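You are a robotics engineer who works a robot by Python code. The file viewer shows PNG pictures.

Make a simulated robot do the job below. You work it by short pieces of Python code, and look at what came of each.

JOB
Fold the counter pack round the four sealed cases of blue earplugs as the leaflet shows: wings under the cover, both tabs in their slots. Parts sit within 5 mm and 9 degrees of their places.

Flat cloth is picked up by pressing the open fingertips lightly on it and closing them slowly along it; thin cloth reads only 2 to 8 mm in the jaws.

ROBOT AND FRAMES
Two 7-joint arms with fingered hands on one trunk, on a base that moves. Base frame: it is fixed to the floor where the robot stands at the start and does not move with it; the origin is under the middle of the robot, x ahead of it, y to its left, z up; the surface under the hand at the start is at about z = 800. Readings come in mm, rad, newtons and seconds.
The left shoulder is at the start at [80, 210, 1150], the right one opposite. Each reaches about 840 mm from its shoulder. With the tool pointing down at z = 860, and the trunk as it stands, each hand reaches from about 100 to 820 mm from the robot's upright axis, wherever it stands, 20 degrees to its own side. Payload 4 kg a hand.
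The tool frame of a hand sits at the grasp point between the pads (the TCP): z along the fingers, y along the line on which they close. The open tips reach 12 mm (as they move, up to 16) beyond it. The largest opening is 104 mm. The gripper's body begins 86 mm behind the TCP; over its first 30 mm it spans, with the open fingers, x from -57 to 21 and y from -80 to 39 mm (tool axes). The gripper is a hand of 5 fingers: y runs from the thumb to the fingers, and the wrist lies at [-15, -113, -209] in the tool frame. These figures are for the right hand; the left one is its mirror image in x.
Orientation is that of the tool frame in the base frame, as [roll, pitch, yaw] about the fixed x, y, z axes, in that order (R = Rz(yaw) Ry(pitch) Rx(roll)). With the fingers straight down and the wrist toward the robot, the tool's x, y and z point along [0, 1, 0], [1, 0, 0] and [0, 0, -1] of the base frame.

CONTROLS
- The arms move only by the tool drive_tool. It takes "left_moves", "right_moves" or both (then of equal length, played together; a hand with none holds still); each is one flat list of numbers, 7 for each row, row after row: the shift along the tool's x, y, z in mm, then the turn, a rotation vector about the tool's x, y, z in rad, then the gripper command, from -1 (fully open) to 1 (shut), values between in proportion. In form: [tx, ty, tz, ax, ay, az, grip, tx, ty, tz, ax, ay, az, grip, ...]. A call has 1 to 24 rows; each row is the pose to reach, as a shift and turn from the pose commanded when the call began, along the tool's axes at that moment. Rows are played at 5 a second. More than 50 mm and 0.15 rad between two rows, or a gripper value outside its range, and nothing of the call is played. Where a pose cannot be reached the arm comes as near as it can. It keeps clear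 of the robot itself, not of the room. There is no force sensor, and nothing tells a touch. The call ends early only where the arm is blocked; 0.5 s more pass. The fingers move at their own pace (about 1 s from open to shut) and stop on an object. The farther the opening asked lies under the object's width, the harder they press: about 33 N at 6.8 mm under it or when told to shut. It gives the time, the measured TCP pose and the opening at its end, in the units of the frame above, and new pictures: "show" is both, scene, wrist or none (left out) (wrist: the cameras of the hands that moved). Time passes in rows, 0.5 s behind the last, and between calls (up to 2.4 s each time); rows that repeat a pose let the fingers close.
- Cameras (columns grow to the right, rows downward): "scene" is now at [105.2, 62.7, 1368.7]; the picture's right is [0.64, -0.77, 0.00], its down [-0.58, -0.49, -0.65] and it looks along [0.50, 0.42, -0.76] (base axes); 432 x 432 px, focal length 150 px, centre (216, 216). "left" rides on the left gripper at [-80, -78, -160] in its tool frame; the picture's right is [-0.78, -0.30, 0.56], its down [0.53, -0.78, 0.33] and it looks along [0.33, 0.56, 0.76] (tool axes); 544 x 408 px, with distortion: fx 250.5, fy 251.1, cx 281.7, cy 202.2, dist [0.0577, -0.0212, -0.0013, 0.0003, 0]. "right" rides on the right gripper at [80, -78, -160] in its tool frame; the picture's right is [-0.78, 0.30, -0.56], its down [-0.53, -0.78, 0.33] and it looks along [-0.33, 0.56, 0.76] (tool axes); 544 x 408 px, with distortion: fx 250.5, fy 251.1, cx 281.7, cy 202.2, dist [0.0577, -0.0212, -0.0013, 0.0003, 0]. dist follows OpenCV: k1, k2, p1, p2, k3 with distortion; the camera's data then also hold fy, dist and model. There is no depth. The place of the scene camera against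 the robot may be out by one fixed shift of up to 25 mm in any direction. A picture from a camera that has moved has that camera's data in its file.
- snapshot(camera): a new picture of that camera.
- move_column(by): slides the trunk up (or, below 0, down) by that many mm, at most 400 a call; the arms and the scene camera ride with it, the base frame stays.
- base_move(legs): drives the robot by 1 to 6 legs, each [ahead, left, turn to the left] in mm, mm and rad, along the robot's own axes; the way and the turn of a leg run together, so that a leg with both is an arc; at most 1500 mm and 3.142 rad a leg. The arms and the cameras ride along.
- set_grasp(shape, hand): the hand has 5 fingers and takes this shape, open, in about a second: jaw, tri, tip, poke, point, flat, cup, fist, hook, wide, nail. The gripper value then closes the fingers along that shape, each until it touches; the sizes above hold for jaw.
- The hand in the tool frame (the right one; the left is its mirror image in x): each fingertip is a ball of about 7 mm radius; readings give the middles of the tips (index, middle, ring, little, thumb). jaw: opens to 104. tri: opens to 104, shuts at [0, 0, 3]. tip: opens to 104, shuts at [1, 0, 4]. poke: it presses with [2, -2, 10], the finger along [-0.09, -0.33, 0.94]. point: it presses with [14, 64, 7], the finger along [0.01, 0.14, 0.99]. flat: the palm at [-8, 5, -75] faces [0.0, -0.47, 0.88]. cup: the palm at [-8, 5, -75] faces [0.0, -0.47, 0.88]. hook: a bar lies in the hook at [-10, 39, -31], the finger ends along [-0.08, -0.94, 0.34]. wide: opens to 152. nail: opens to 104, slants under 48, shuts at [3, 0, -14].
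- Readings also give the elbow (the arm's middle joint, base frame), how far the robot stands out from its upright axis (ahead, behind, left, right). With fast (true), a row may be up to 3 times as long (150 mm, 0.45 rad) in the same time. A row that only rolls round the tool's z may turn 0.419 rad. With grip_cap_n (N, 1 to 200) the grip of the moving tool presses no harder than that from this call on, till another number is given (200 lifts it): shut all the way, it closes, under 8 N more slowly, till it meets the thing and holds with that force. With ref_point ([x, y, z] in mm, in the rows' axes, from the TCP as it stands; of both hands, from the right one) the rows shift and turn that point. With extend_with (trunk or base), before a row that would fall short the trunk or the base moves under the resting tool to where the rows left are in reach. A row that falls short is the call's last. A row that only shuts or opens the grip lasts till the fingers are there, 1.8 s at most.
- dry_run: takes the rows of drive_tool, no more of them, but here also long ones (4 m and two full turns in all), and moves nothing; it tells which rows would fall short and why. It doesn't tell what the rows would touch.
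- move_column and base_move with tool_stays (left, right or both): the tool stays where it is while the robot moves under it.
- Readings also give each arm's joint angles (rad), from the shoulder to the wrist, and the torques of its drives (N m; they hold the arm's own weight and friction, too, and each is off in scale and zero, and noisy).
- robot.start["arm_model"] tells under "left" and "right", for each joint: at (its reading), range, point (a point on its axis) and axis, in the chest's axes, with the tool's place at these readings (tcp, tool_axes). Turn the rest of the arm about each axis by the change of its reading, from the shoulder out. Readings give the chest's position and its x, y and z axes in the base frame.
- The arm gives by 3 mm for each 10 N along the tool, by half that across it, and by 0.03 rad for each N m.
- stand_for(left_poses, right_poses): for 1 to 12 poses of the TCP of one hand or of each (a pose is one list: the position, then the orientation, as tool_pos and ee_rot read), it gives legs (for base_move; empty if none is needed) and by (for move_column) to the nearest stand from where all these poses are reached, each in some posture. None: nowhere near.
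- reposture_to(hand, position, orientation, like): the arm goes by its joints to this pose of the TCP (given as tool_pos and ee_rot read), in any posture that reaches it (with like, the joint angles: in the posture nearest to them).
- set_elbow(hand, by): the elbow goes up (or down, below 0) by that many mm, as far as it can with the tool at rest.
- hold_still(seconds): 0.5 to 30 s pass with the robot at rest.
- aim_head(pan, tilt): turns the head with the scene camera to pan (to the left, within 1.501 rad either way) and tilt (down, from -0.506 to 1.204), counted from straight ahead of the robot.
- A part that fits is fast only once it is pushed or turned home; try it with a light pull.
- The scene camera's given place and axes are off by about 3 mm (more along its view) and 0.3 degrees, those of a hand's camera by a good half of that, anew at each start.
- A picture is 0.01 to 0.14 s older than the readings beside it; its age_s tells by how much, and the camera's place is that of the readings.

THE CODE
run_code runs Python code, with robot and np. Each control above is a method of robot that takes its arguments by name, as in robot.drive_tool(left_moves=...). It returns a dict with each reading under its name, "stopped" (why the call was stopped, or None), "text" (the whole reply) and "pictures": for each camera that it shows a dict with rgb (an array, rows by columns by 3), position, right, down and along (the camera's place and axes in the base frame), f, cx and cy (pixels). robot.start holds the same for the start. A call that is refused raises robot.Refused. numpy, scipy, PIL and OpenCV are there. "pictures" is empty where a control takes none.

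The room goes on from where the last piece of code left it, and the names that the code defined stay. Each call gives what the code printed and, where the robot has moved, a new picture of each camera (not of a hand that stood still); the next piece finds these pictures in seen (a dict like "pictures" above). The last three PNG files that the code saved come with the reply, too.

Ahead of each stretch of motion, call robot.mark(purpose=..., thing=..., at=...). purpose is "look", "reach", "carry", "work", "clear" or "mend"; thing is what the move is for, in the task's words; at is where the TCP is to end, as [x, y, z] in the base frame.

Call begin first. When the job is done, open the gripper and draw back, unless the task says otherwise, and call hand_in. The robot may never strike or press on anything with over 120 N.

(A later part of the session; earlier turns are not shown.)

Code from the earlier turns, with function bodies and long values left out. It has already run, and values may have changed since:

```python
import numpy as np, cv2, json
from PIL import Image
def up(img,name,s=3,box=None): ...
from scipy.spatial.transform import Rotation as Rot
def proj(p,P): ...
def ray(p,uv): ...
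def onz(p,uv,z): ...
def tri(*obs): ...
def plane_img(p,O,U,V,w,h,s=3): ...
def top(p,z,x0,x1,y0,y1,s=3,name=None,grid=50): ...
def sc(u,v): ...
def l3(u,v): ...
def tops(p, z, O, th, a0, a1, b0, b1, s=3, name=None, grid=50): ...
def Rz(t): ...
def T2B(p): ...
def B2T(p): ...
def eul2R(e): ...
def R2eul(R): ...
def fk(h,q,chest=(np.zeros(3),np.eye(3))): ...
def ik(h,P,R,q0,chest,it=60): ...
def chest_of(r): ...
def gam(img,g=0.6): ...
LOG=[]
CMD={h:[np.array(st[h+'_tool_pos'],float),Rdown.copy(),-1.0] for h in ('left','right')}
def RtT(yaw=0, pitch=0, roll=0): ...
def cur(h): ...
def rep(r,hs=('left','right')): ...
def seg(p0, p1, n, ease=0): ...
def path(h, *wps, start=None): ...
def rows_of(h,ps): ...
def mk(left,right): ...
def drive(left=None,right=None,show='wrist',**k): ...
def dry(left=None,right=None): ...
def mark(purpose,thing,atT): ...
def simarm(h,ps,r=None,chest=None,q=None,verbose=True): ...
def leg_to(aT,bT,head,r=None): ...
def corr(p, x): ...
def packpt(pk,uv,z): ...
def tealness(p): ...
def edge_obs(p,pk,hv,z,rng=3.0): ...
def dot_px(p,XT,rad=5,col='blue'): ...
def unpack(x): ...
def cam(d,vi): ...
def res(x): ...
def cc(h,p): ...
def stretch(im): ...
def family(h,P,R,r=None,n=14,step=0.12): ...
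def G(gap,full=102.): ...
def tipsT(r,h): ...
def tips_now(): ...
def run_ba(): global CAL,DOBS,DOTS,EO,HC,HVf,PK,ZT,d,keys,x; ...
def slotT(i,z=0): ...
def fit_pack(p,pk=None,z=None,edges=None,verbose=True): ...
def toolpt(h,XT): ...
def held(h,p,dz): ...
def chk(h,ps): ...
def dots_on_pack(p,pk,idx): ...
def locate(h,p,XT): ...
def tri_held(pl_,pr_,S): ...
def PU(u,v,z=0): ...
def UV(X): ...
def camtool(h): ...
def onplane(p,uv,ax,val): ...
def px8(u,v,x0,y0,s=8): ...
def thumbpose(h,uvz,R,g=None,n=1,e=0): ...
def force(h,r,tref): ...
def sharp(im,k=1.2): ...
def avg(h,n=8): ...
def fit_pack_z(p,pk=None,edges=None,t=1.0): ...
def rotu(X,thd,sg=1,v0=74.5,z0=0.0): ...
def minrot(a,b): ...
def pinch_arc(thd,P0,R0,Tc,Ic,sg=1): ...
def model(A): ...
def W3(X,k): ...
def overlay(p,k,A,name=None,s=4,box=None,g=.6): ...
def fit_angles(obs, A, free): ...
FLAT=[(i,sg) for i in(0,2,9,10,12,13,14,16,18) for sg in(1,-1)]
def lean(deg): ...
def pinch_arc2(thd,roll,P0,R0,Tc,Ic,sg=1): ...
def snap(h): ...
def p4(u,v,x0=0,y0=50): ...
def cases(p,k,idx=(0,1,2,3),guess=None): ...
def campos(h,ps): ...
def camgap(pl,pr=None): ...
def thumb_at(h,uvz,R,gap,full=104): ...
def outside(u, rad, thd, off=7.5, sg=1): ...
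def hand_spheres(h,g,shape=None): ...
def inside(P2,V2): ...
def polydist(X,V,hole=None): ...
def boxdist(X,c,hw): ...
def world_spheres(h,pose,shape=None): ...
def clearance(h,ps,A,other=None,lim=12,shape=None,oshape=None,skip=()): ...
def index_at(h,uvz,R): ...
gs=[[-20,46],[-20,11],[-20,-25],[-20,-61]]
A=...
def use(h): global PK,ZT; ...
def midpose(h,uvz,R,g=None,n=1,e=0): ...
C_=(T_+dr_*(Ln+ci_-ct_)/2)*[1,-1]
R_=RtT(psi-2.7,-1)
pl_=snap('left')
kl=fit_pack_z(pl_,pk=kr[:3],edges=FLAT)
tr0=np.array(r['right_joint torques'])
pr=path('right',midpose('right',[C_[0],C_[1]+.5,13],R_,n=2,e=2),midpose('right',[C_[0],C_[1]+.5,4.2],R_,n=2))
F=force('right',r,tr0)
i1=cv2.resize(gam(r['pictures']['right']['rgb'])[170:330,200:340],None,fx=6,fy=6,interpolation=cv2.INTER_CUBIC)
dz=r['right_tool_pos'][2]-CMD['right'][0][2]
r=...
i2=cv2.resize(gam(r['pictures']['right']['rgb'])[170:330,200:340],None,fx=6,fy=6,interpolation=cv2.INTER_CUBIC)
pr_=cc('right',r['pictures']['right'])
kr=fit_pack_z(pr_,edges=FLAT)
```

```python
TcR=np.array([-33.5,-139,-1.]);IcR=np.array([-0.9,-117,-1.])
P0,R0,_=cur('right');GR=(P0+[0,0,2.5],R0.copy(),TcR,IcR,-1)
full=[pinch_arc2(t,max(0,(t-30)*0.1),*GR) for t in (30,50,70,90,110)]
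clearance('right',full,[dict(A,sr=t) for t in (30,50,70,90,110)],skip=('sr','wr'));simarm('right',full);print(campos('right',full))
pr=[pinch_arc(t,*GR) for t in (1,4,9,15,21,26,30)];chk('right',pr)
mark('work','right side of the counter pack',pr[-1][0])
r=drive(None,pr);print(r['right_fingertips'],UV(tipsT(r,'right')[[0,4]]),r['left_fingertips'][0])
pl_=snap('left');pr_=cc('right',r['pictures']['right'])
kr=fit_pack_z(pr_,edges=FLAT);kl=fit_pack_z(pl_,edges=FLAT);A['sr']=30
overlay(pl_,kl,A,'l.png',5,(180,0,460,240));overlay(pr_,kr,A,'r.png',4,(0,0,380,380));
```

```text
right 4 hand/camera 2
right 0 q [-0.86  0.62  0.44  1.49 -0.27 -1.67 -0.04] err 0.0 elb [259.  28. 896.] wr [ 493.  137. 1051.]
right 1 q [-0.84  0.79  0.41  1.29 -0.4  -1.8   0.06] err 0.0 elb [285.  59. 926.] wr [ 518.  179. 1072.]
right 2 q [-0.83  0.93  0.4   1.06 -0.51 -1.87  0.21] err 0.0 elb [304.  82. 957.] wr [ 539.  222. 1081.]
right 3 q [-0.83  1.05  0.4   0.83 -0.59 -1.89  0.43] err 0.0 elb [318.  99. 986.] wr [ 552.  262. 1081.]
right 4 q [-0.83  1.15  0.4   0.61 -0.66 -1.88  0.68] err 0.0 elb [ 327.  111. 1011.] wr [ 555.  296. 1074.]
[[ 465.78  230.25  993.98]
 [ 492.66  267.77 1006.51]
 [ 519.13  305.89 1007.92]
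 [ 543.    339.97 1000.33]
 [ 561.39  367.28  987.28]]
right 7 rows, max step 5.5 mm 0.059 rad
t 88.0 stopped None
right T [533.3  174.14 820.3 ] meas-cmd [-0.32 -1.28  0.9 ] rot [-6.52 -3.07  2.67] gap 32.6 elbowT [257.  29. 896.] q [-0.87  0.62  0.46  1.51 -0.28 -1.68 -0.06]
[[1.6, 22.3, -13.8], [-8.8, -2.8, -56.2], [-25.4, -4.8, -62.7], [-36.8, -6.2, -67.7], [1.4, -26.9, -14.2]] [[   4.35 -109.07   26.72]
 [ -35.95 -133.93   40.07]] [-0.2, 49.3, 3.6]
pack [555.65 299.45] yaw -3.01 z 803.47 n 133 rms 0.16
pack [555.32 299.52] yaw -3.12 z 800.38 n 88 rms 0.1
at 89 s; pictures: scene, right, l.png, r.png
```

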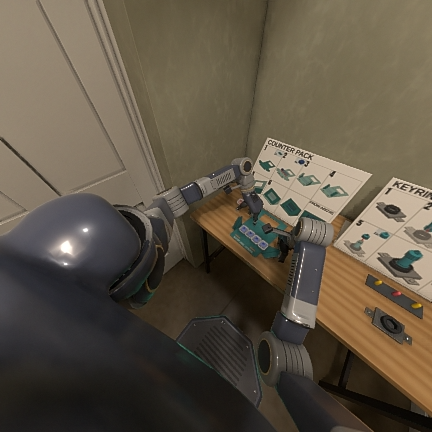

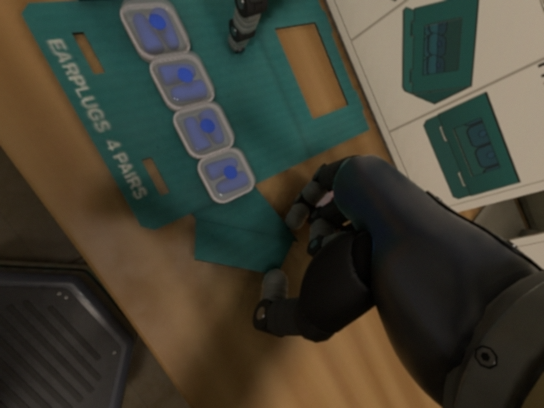

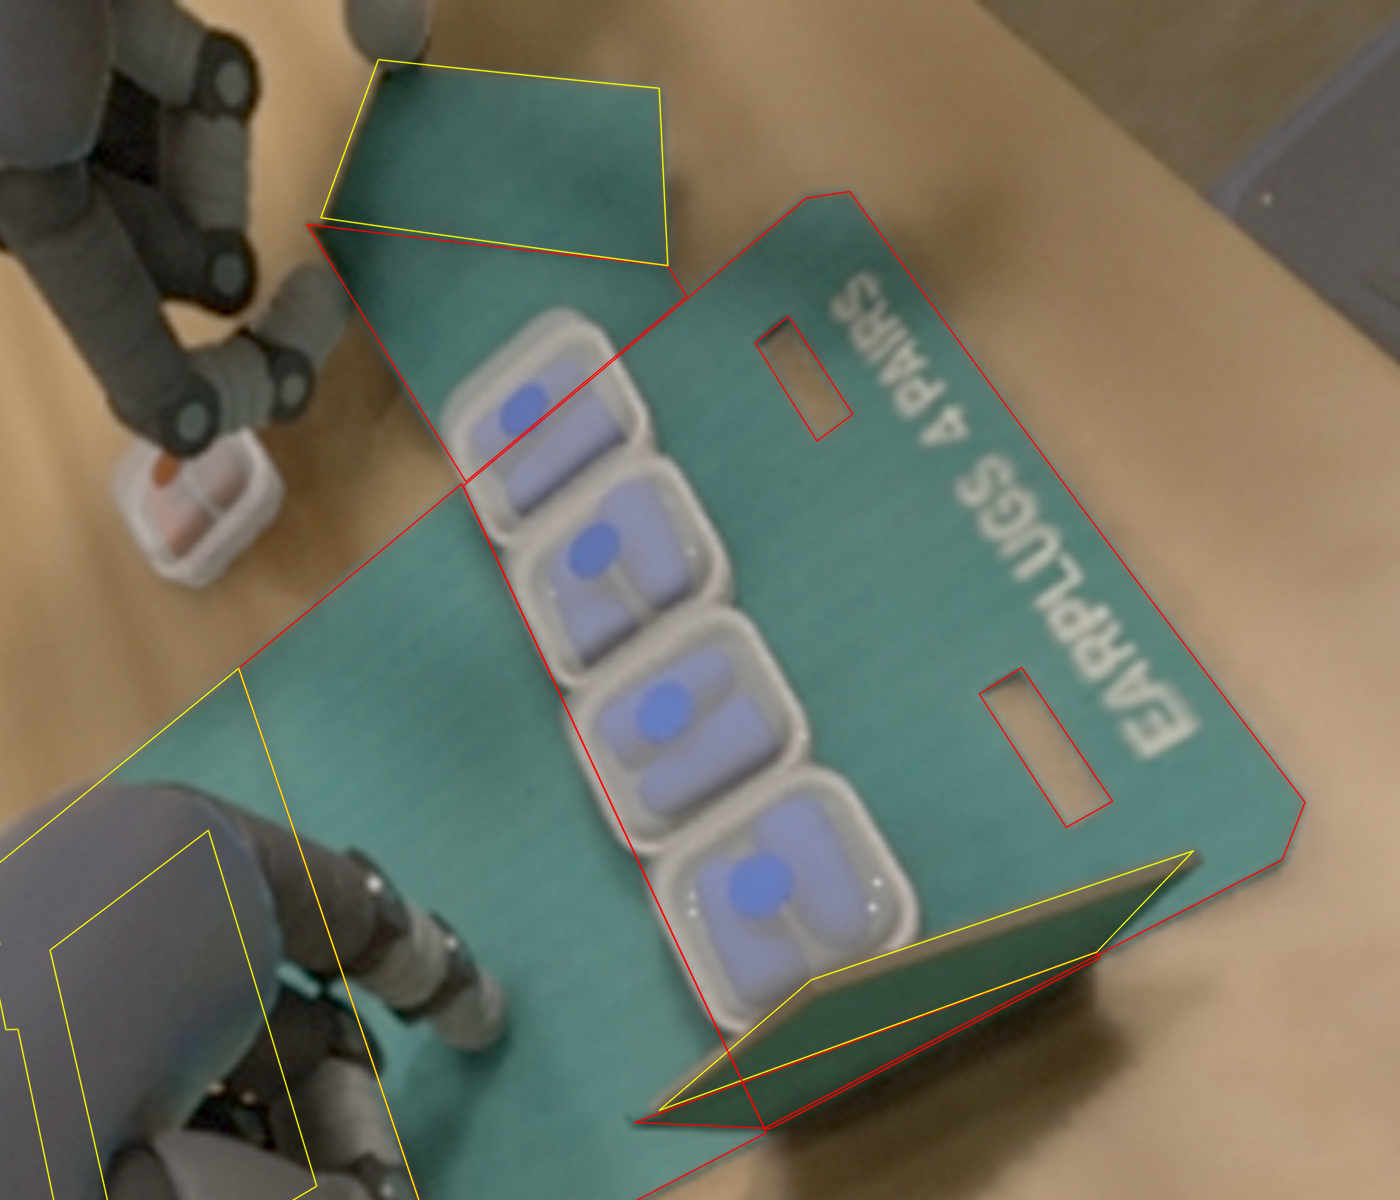

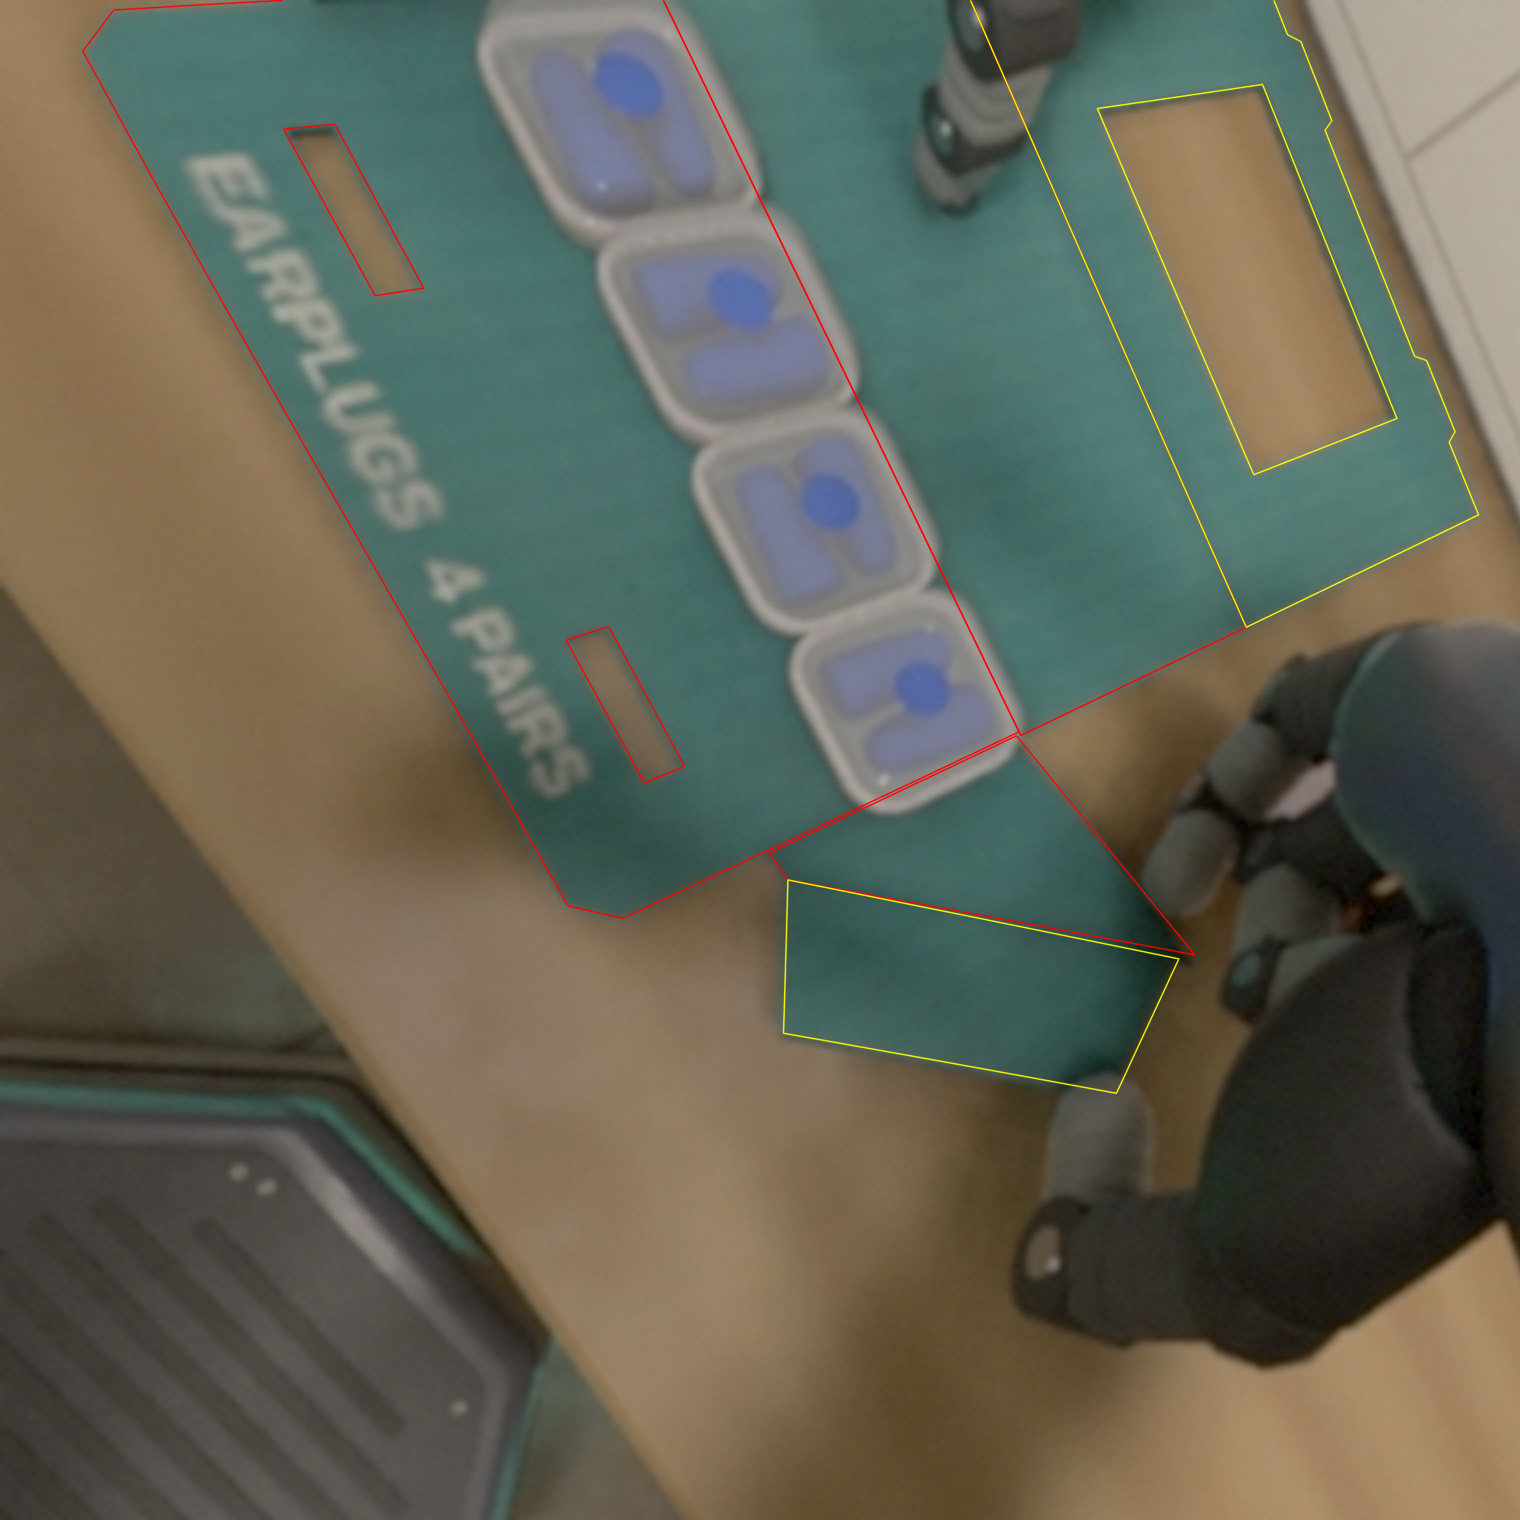

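```python
P1,R1r,_=cur('right');Tw=PU(*rotu(TcR,30,-1,z0=-1));Iw=PU(*rotu(IcR,30,-1,z0=-1))
PKH={'left':np.array([555.0,299.3,np.radians(-3.05)]),'right':np.array([555.5,299.4,np.radians(-3.05)])};use('right')
Tn,In=UV(Tw),UV(Iw);print(Tn,In)
def arc_from(dth,roll,P1,R1,Tn,In,sg,shrink=0):
    def f(X):
        Y=rotu(X,dth,sg,z0=-1);c=np.array([Y[0],sg*74.5,-1]);return c+(Y-c)*(1-shrink/np.linalg.norm(Y-c))
    a0,b0=PU(*Tn),PU(*In);a,b=PU(*f(Tn)),PU(*f(In));Q=Rot.from_rotvec((b-a)/np.linalg.norm(b-a)*np.radians(roll)*sg).as_matrix()@minrot(b0-a0,b-a)
    return ((a+b)/2+Q@(P1-(a0+b0)/2),Q@R1,1.0)
GR2=(P1.copy(),R1r.copy(),Tn,In,-1)
for ro in (0,-4,-8):
    print('roll',ro);clearance('right',[arc_from(t-30,ro,*GR2,shrink=1.5) for t in (100,112)],dict(A,sr=110),skip=('sr','wr'))
pr=[arc_from(t-30,0,*GR2,shrink=min(1.5,(t-30)*.06)) for t in (33,39,46,54,62,69,75,80)];chk('right',pr)
mark('work','right side of the counter pack',pr[-1][0])
r=drive(None,pr);print(r['right_fingertips'],UV(tipsT(r,'right')[[0,4]]),r['left_fingertips'][0])
pl_=snap('left');pr_=cc('right',r['pictures']['right'])
kr=fit_pack_z(pr_,edges=FLAT);kl=fit_pack_z(pl_,edges=FLAT);A['sr']=80
cases(pl_,kl,(0,1,2,3),[[-20,48],[-20,13],[-20,-22],[-20,-57]])
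overlay(pl_,kl,A,'l.png',5,(180,0,460,240));overlay(pr_,kr,A,'r.png',4,(0,0,380,380));
```

```text
[ -32.78 -133.03   31.25] [  -0.28 -113.81   20.25]
roll 0
right 0 hand/camera 23
right 1 hand/camera 3
roll -4
right 1 hand/camera 13
roll -8
right 1 hand/camera 23
right 8 rows, max step 7.5 mm 0.079 rad
t 91.2 stopped None
right T [532.03 211.44 848.7 ] meas-cmd [-1.   -0.51  2.22] rot [-1.2  -0.01 10.01] gap 32.3 elbowT [308.  90. 968.] q [-0.83  0.98  0.41  1.   -0.53 -1.9   0.31]
[[1.9, 22.8, -14.3], [-8.5, -2.9, -57.6], [-25.0, -3.8, -65.7], [-37.2, -5.7, -71.0], [1.5, -26.9, -14.0]] [[  6.86 -80.67  46.88]
 [-34.44 -87.57  73.66]] [-1.0, 47.8, 3.2]
pack [555.44 298.86] yaw -3.47 z 802.98 n 116 rms 0.13
pack [555.23 301.17] yaw -3.41 z 800.33 n 76 rms 0.1
cases {0: array([-19.1,  48.2]), 1: array([-18.6,  12.7]), 2: array([-20.4, -22.6]), 3: array([-20.6, -58.1])}
at 92 s; pictures: scene, right, l.png, r.png
```

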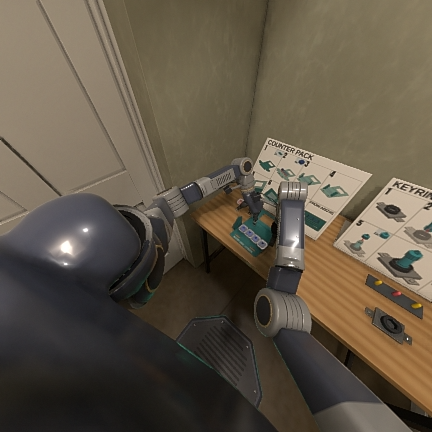

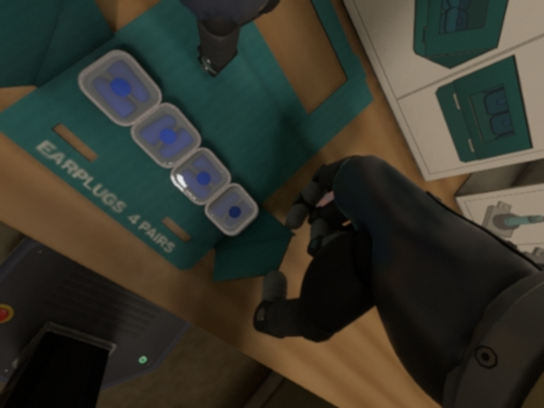

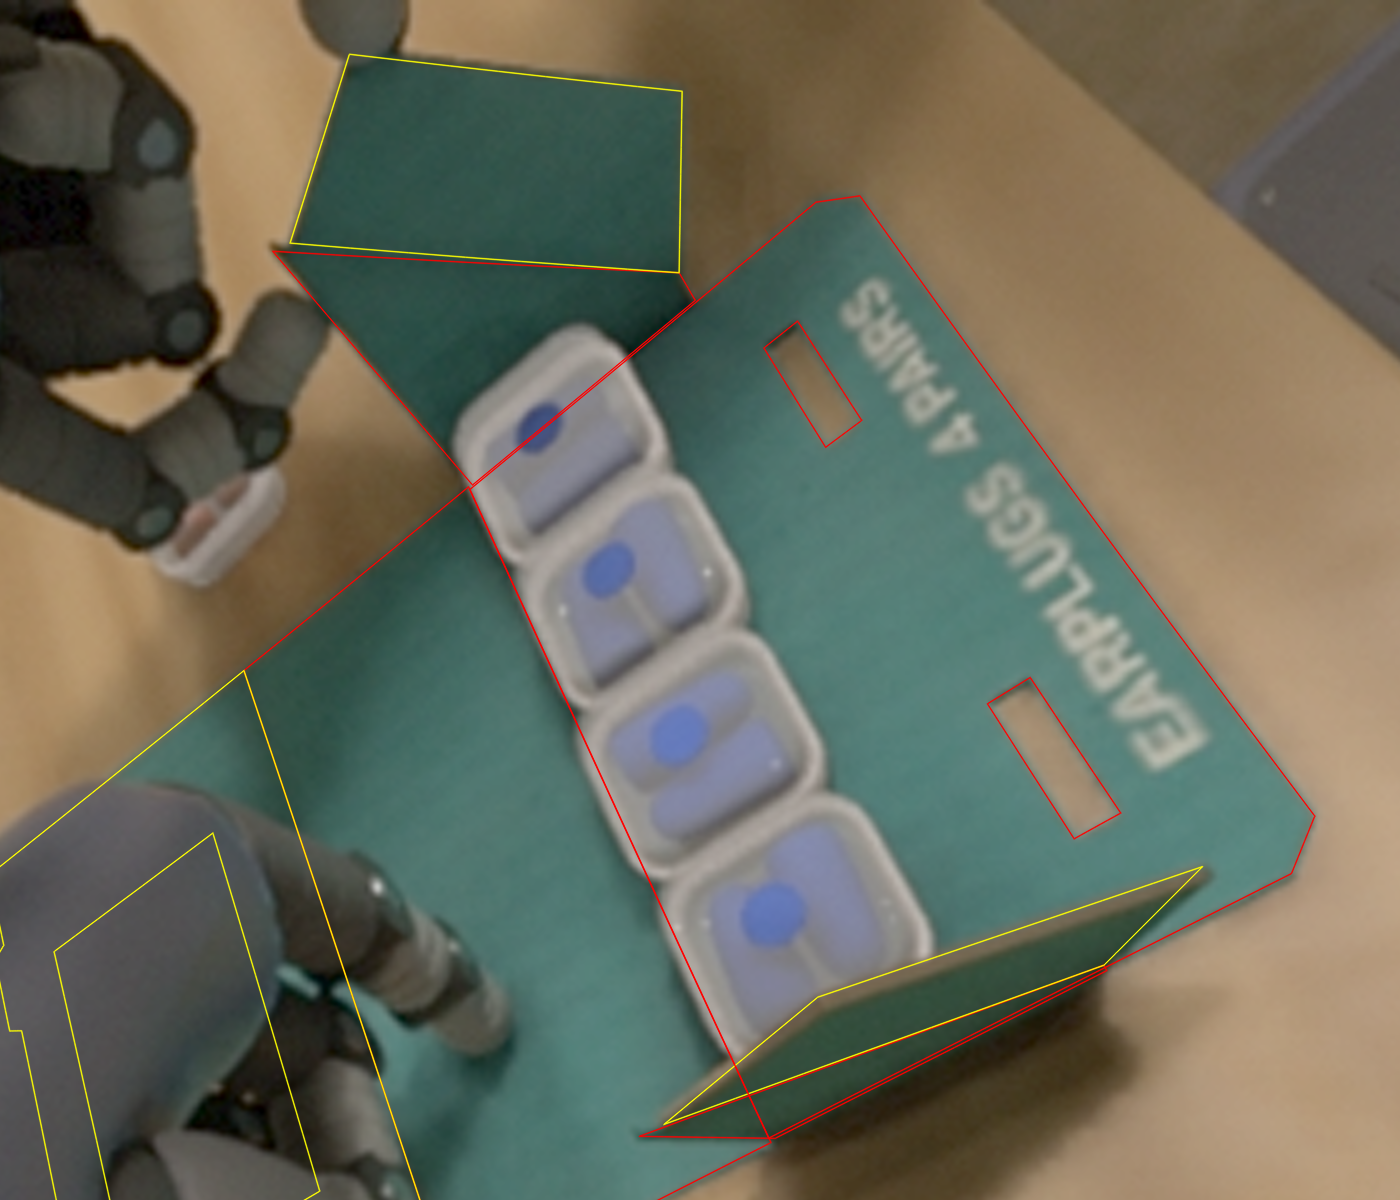

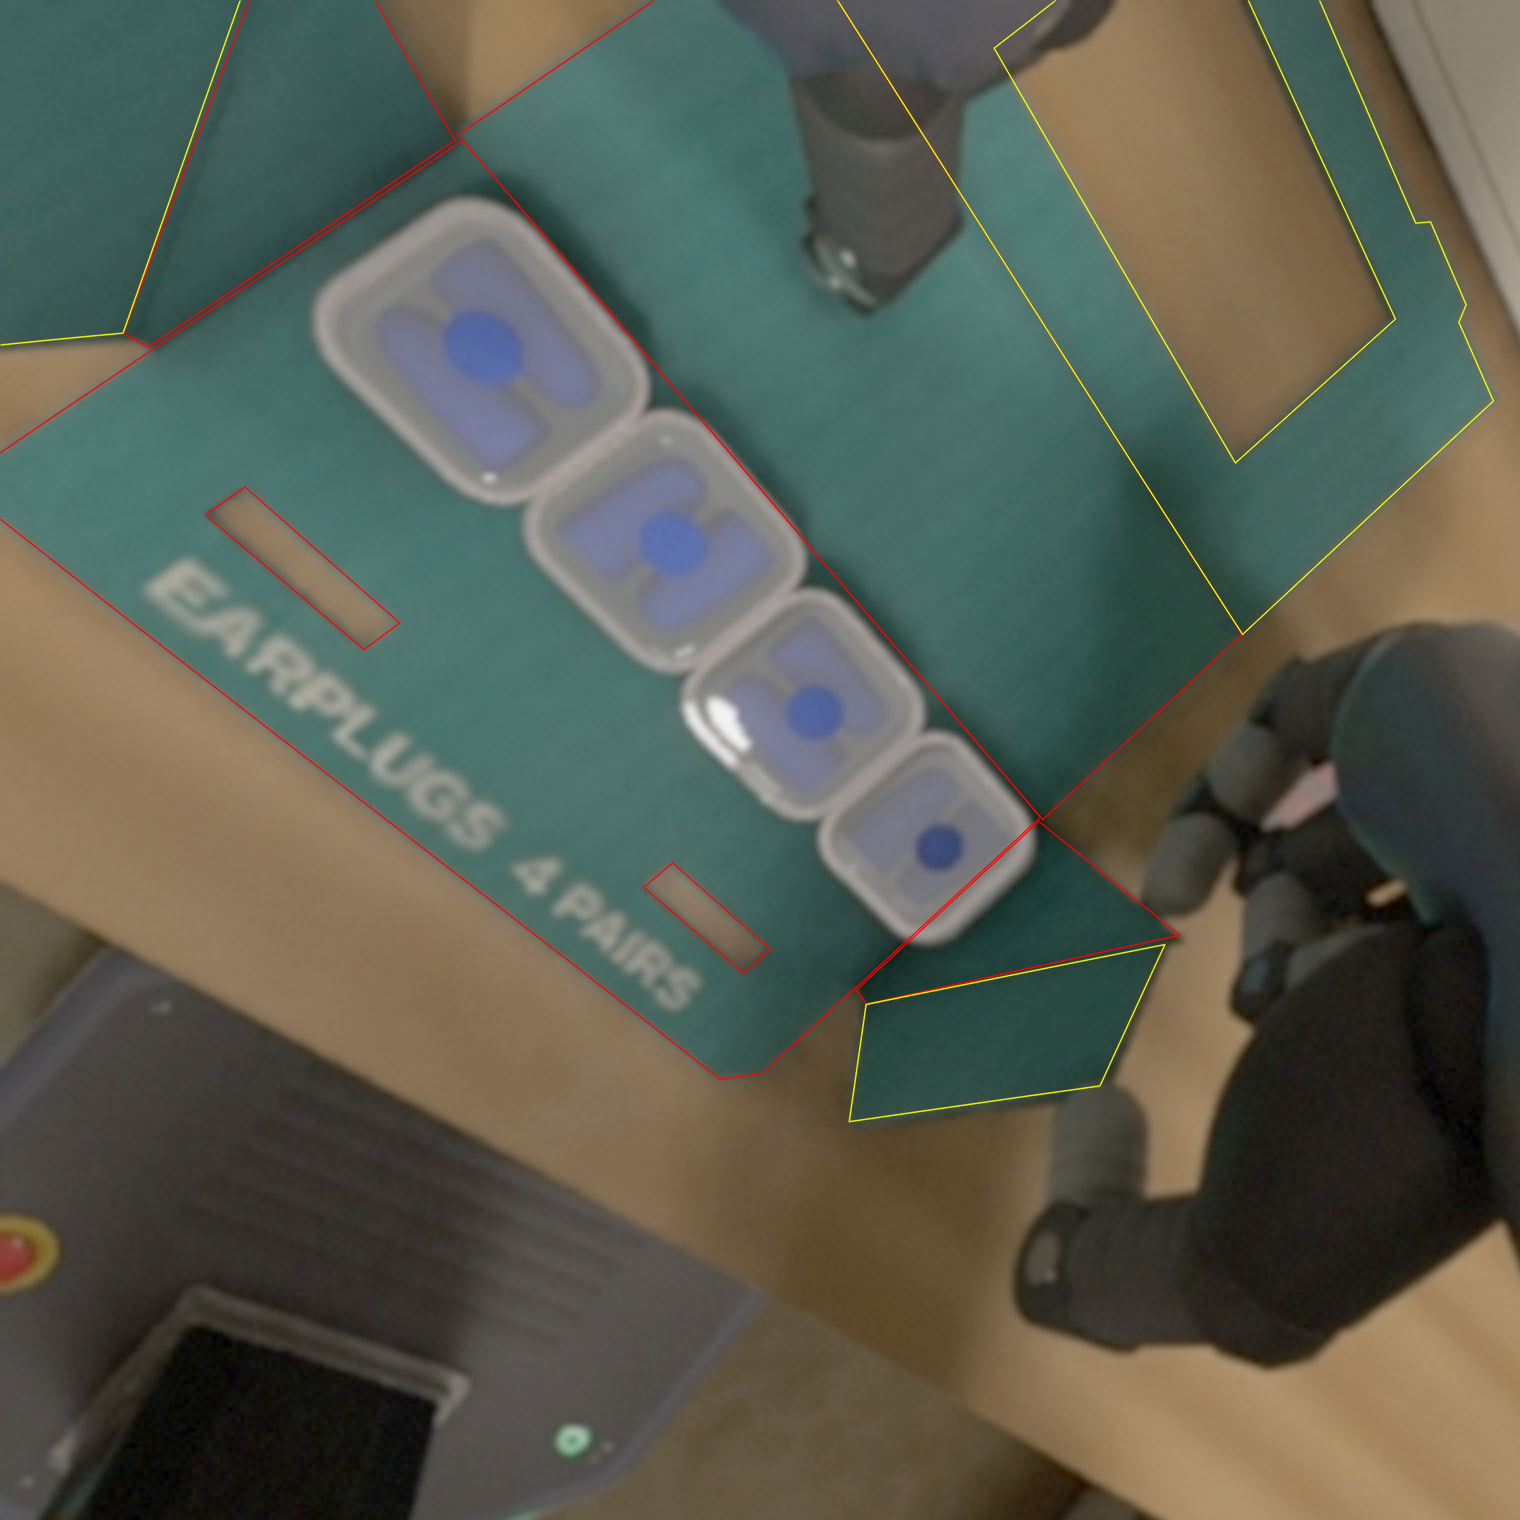

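```python
import inspect
pl=snap('left');pr=snap('right');ps_=robot.snapshot(camera='scene')
print(ps_.keys())
sc=ps_['pictures']['scene']
from PIL import Image
up(gam(pl['rgb']),'L.png',2);up(gam(pr['rgb']),'R.png',2);up(gam(sc['rgb']),'S.png',3)
```

```text
dict_keys(['stopped', 'text', 'taken', 'pictures'])
at 95 s; pictures: L.png, R.png, S.png
```

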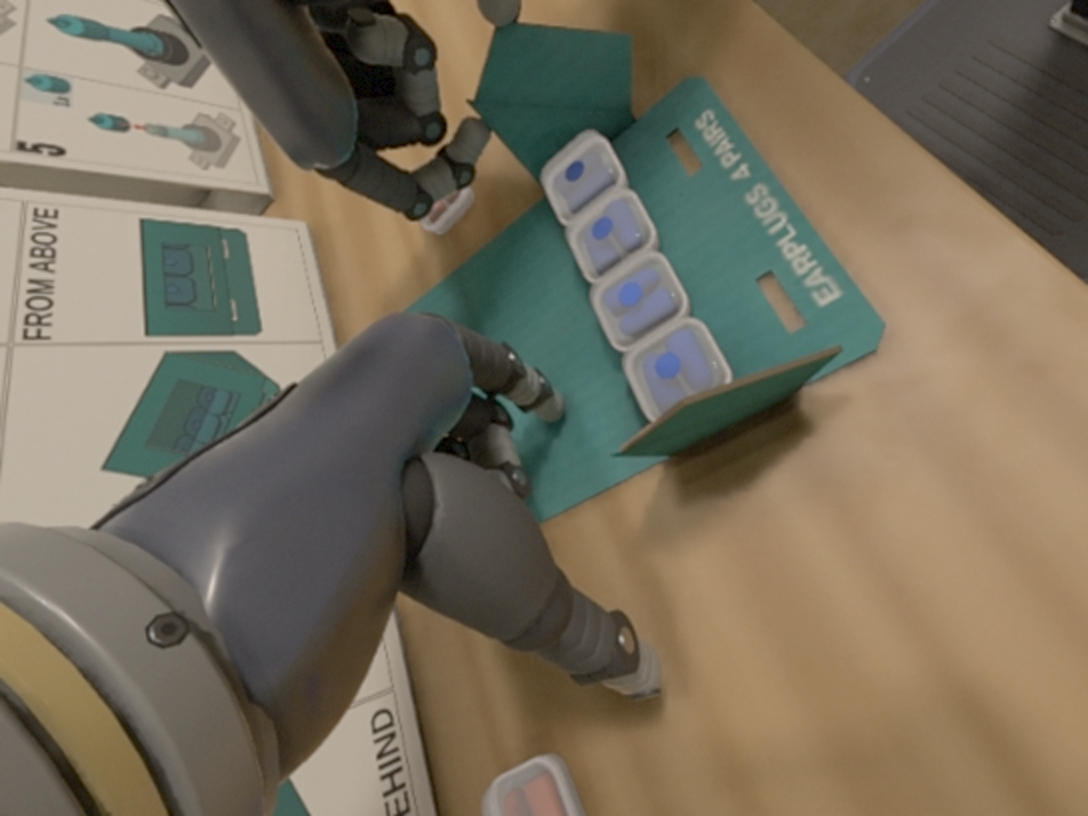

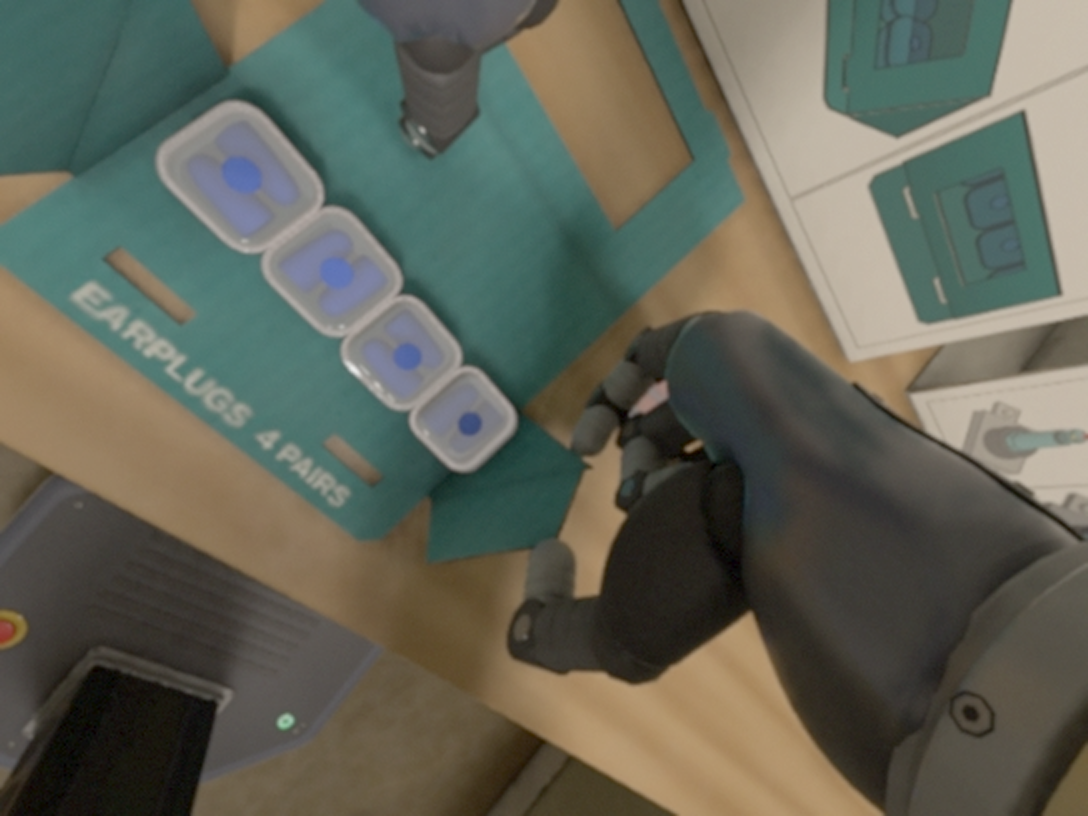

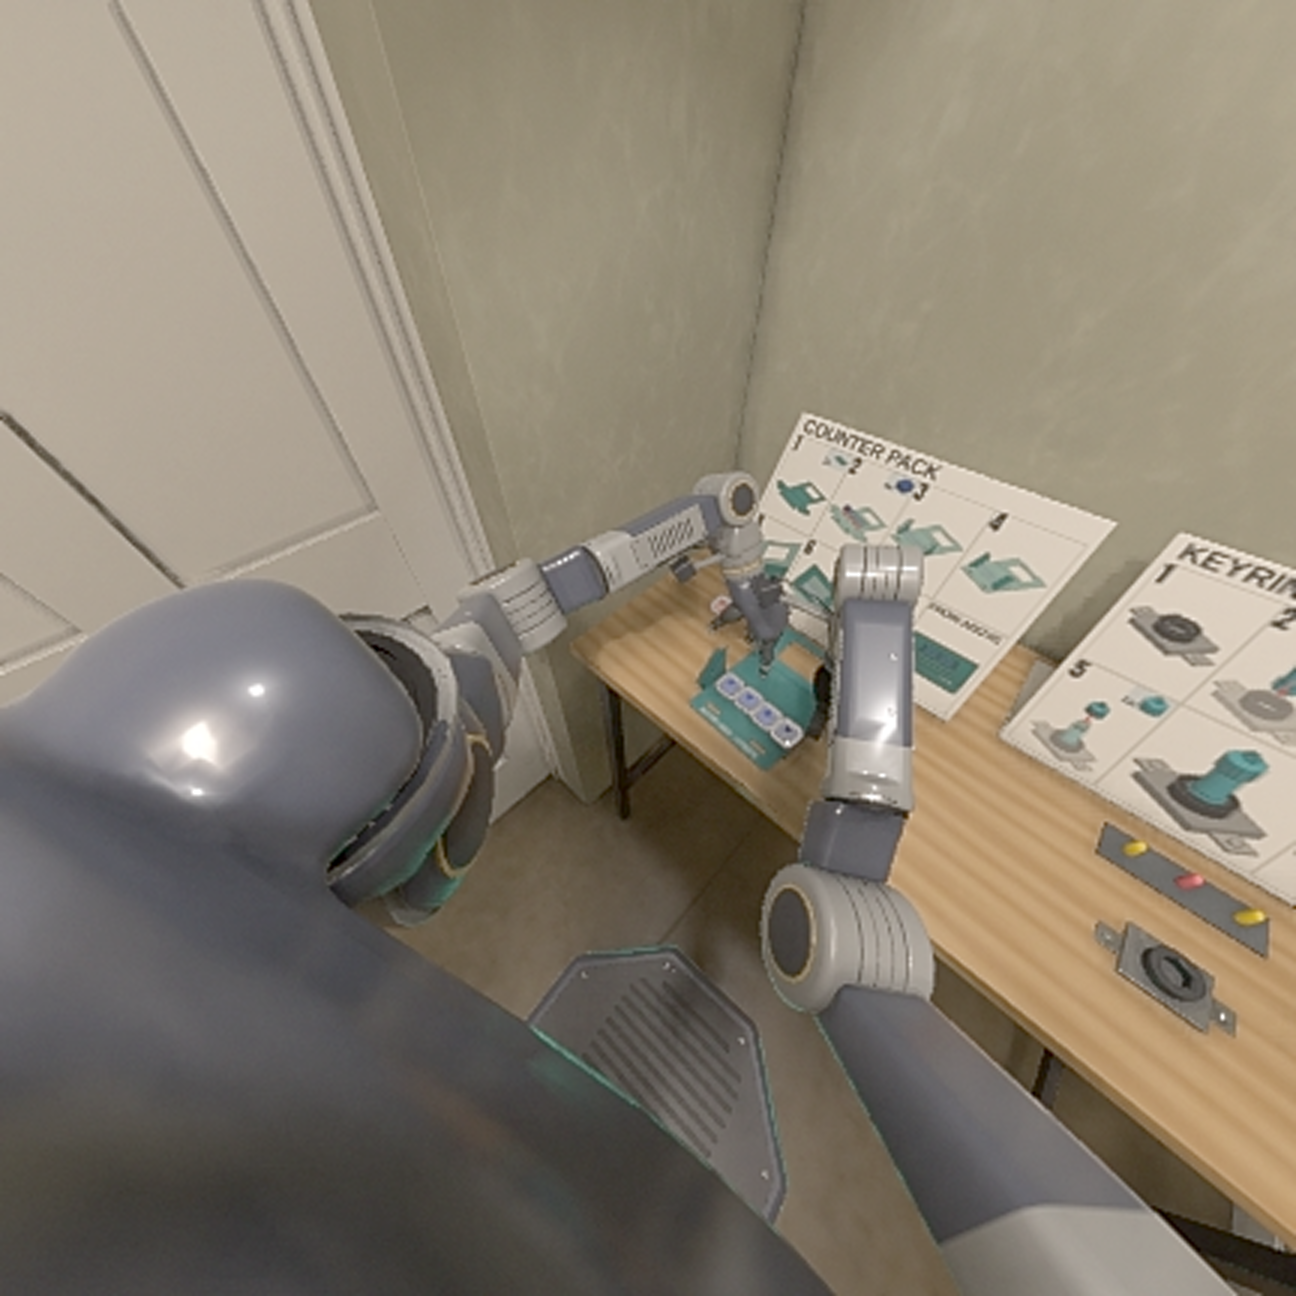

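```python
use('right')
c=cur('right');print(c[0])
for t in (76,78,80,82):
    p=arc_from(t-30,0,*GR2,shrink=1.5);print(t,(p[0]-c[0]).round(1),np.degrees(np.linalg.norm(Rot.from_matrix(p[1]@c[1].T).as_rotvec())).round(1))
ts=[85,90,95,100,104,107,109];rolls=[-1,-2,-3.5,-5,-6,-7,-7.5]
ps=[arc_from(t-30,ro,*GR2,shrink=1.5) for t,ro in zip(ts,rolls)]
chk('right',ps)
clearance('right',ps,[{**A,'sr':t} for t in ts],skip=('sr','wr'))
for p in ps: print(p[0].round(1))
print(dry(right=ps))
```

```text
[533.03 211.95 846.48]
76 [-0.  -3.6 -0.9] 2.3
78 [-0.  -1.8 -0.4] 1.1
80 [0. 0. 0.] 0.0
82 [0.  1.8 0.4] 1.1
right 7 rows, max step 4.9 mm 0.060 rad
[533.1 216.6 847.2]
[533.1 221.4 847.6]
[533.2 226.2 847.5]
[533.3 231.1 847. ]
[533.4 234.9 846.3]
[533.5 237.7 845.5]
[533.6 239.6 845. ]
every row is in reach
right fingertips at the last pose, as now bent (base frame): [[463.0, 394.0, 845.0], [465.0, 392.0, 897.0], [470.0, 378.0, 906.0], [474.0, 367.0, 913.0], [422.0, 391.0, 871.0]]
every row is in reach
right fingertips at the last pose, as now bent (base frame): [[463.0, 394.0, 845.0], [465.0, 392.0, 897.0], [470.0, 378.0, 906.0], [474.0, 367.0, 913.0], [422.0, 391.0, 871.0]]
at 97 s; pictures: scene
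```

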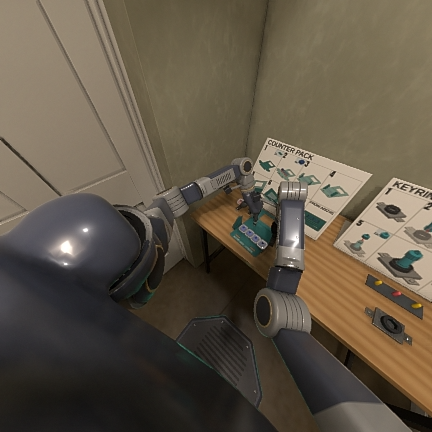

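```python
mark('work','right side of the counter pack',ps[-1][0])
r=drive(right=ps,show='both',grip_cap_n=6)
print(r['right_fingertips'], r['left_fingertips'][0])
pl=snap('left');pr=snap('right')
use('left');k=fit_pack_z(pl,edges=[(i,s) for i in (0,2,16,18) for s in (1,-1)]);cases(pl,k)
overlay(pl,k,{**A,'sr':109},'L.png',s=4,box=(200,0,470,280))
use('right');kr=fit_pack_z(pr,edges=FLAT);cases(pr,kr)
overlay(pr,kr,{**A,'sr':109},'R.png',s=3)
```

```text
t 99.3 stopped None
right T [532.71 240.26 846.2 ] meas-cmd [-0.92  0.7   1.22] rot [-3.08 -3.77  8.05] gap 31.9 elbowT [307. 104. 982.] q [-0.86  1.05  0.45  0.87 -0.59 -1.89  0.68]
[[1.9, 22.8, -14.3], [-8.5, -2.9, -57.6], [-25.0, -3.8, -65.7], [-36.9, -5.1, -70.8], [1.5, -25.2, -15.4]] [-0.8, 49.0, 4.6]
pack [557.63 289.45] yaw -3.14 z 824.18 n 22 rms 0.02
cases {0: array([-26.2,  43.8]), 1: array([-28. ,  13.1]), 2: array([-28.2, -17.9]), 3: array([-23.1, -46.3])}
pack [554.88 300.53] yaw -3.14 z 802.63 n 94 rms 0.12
cases {0: array([-18.7,  55.4]), 1: array([-18.5,  20.5]), 2: array([-20.3, -15.3]), 3: array([-20.6, -50.8])}
at 100 s; pictures: scene, right, left, L.png, R.png
```

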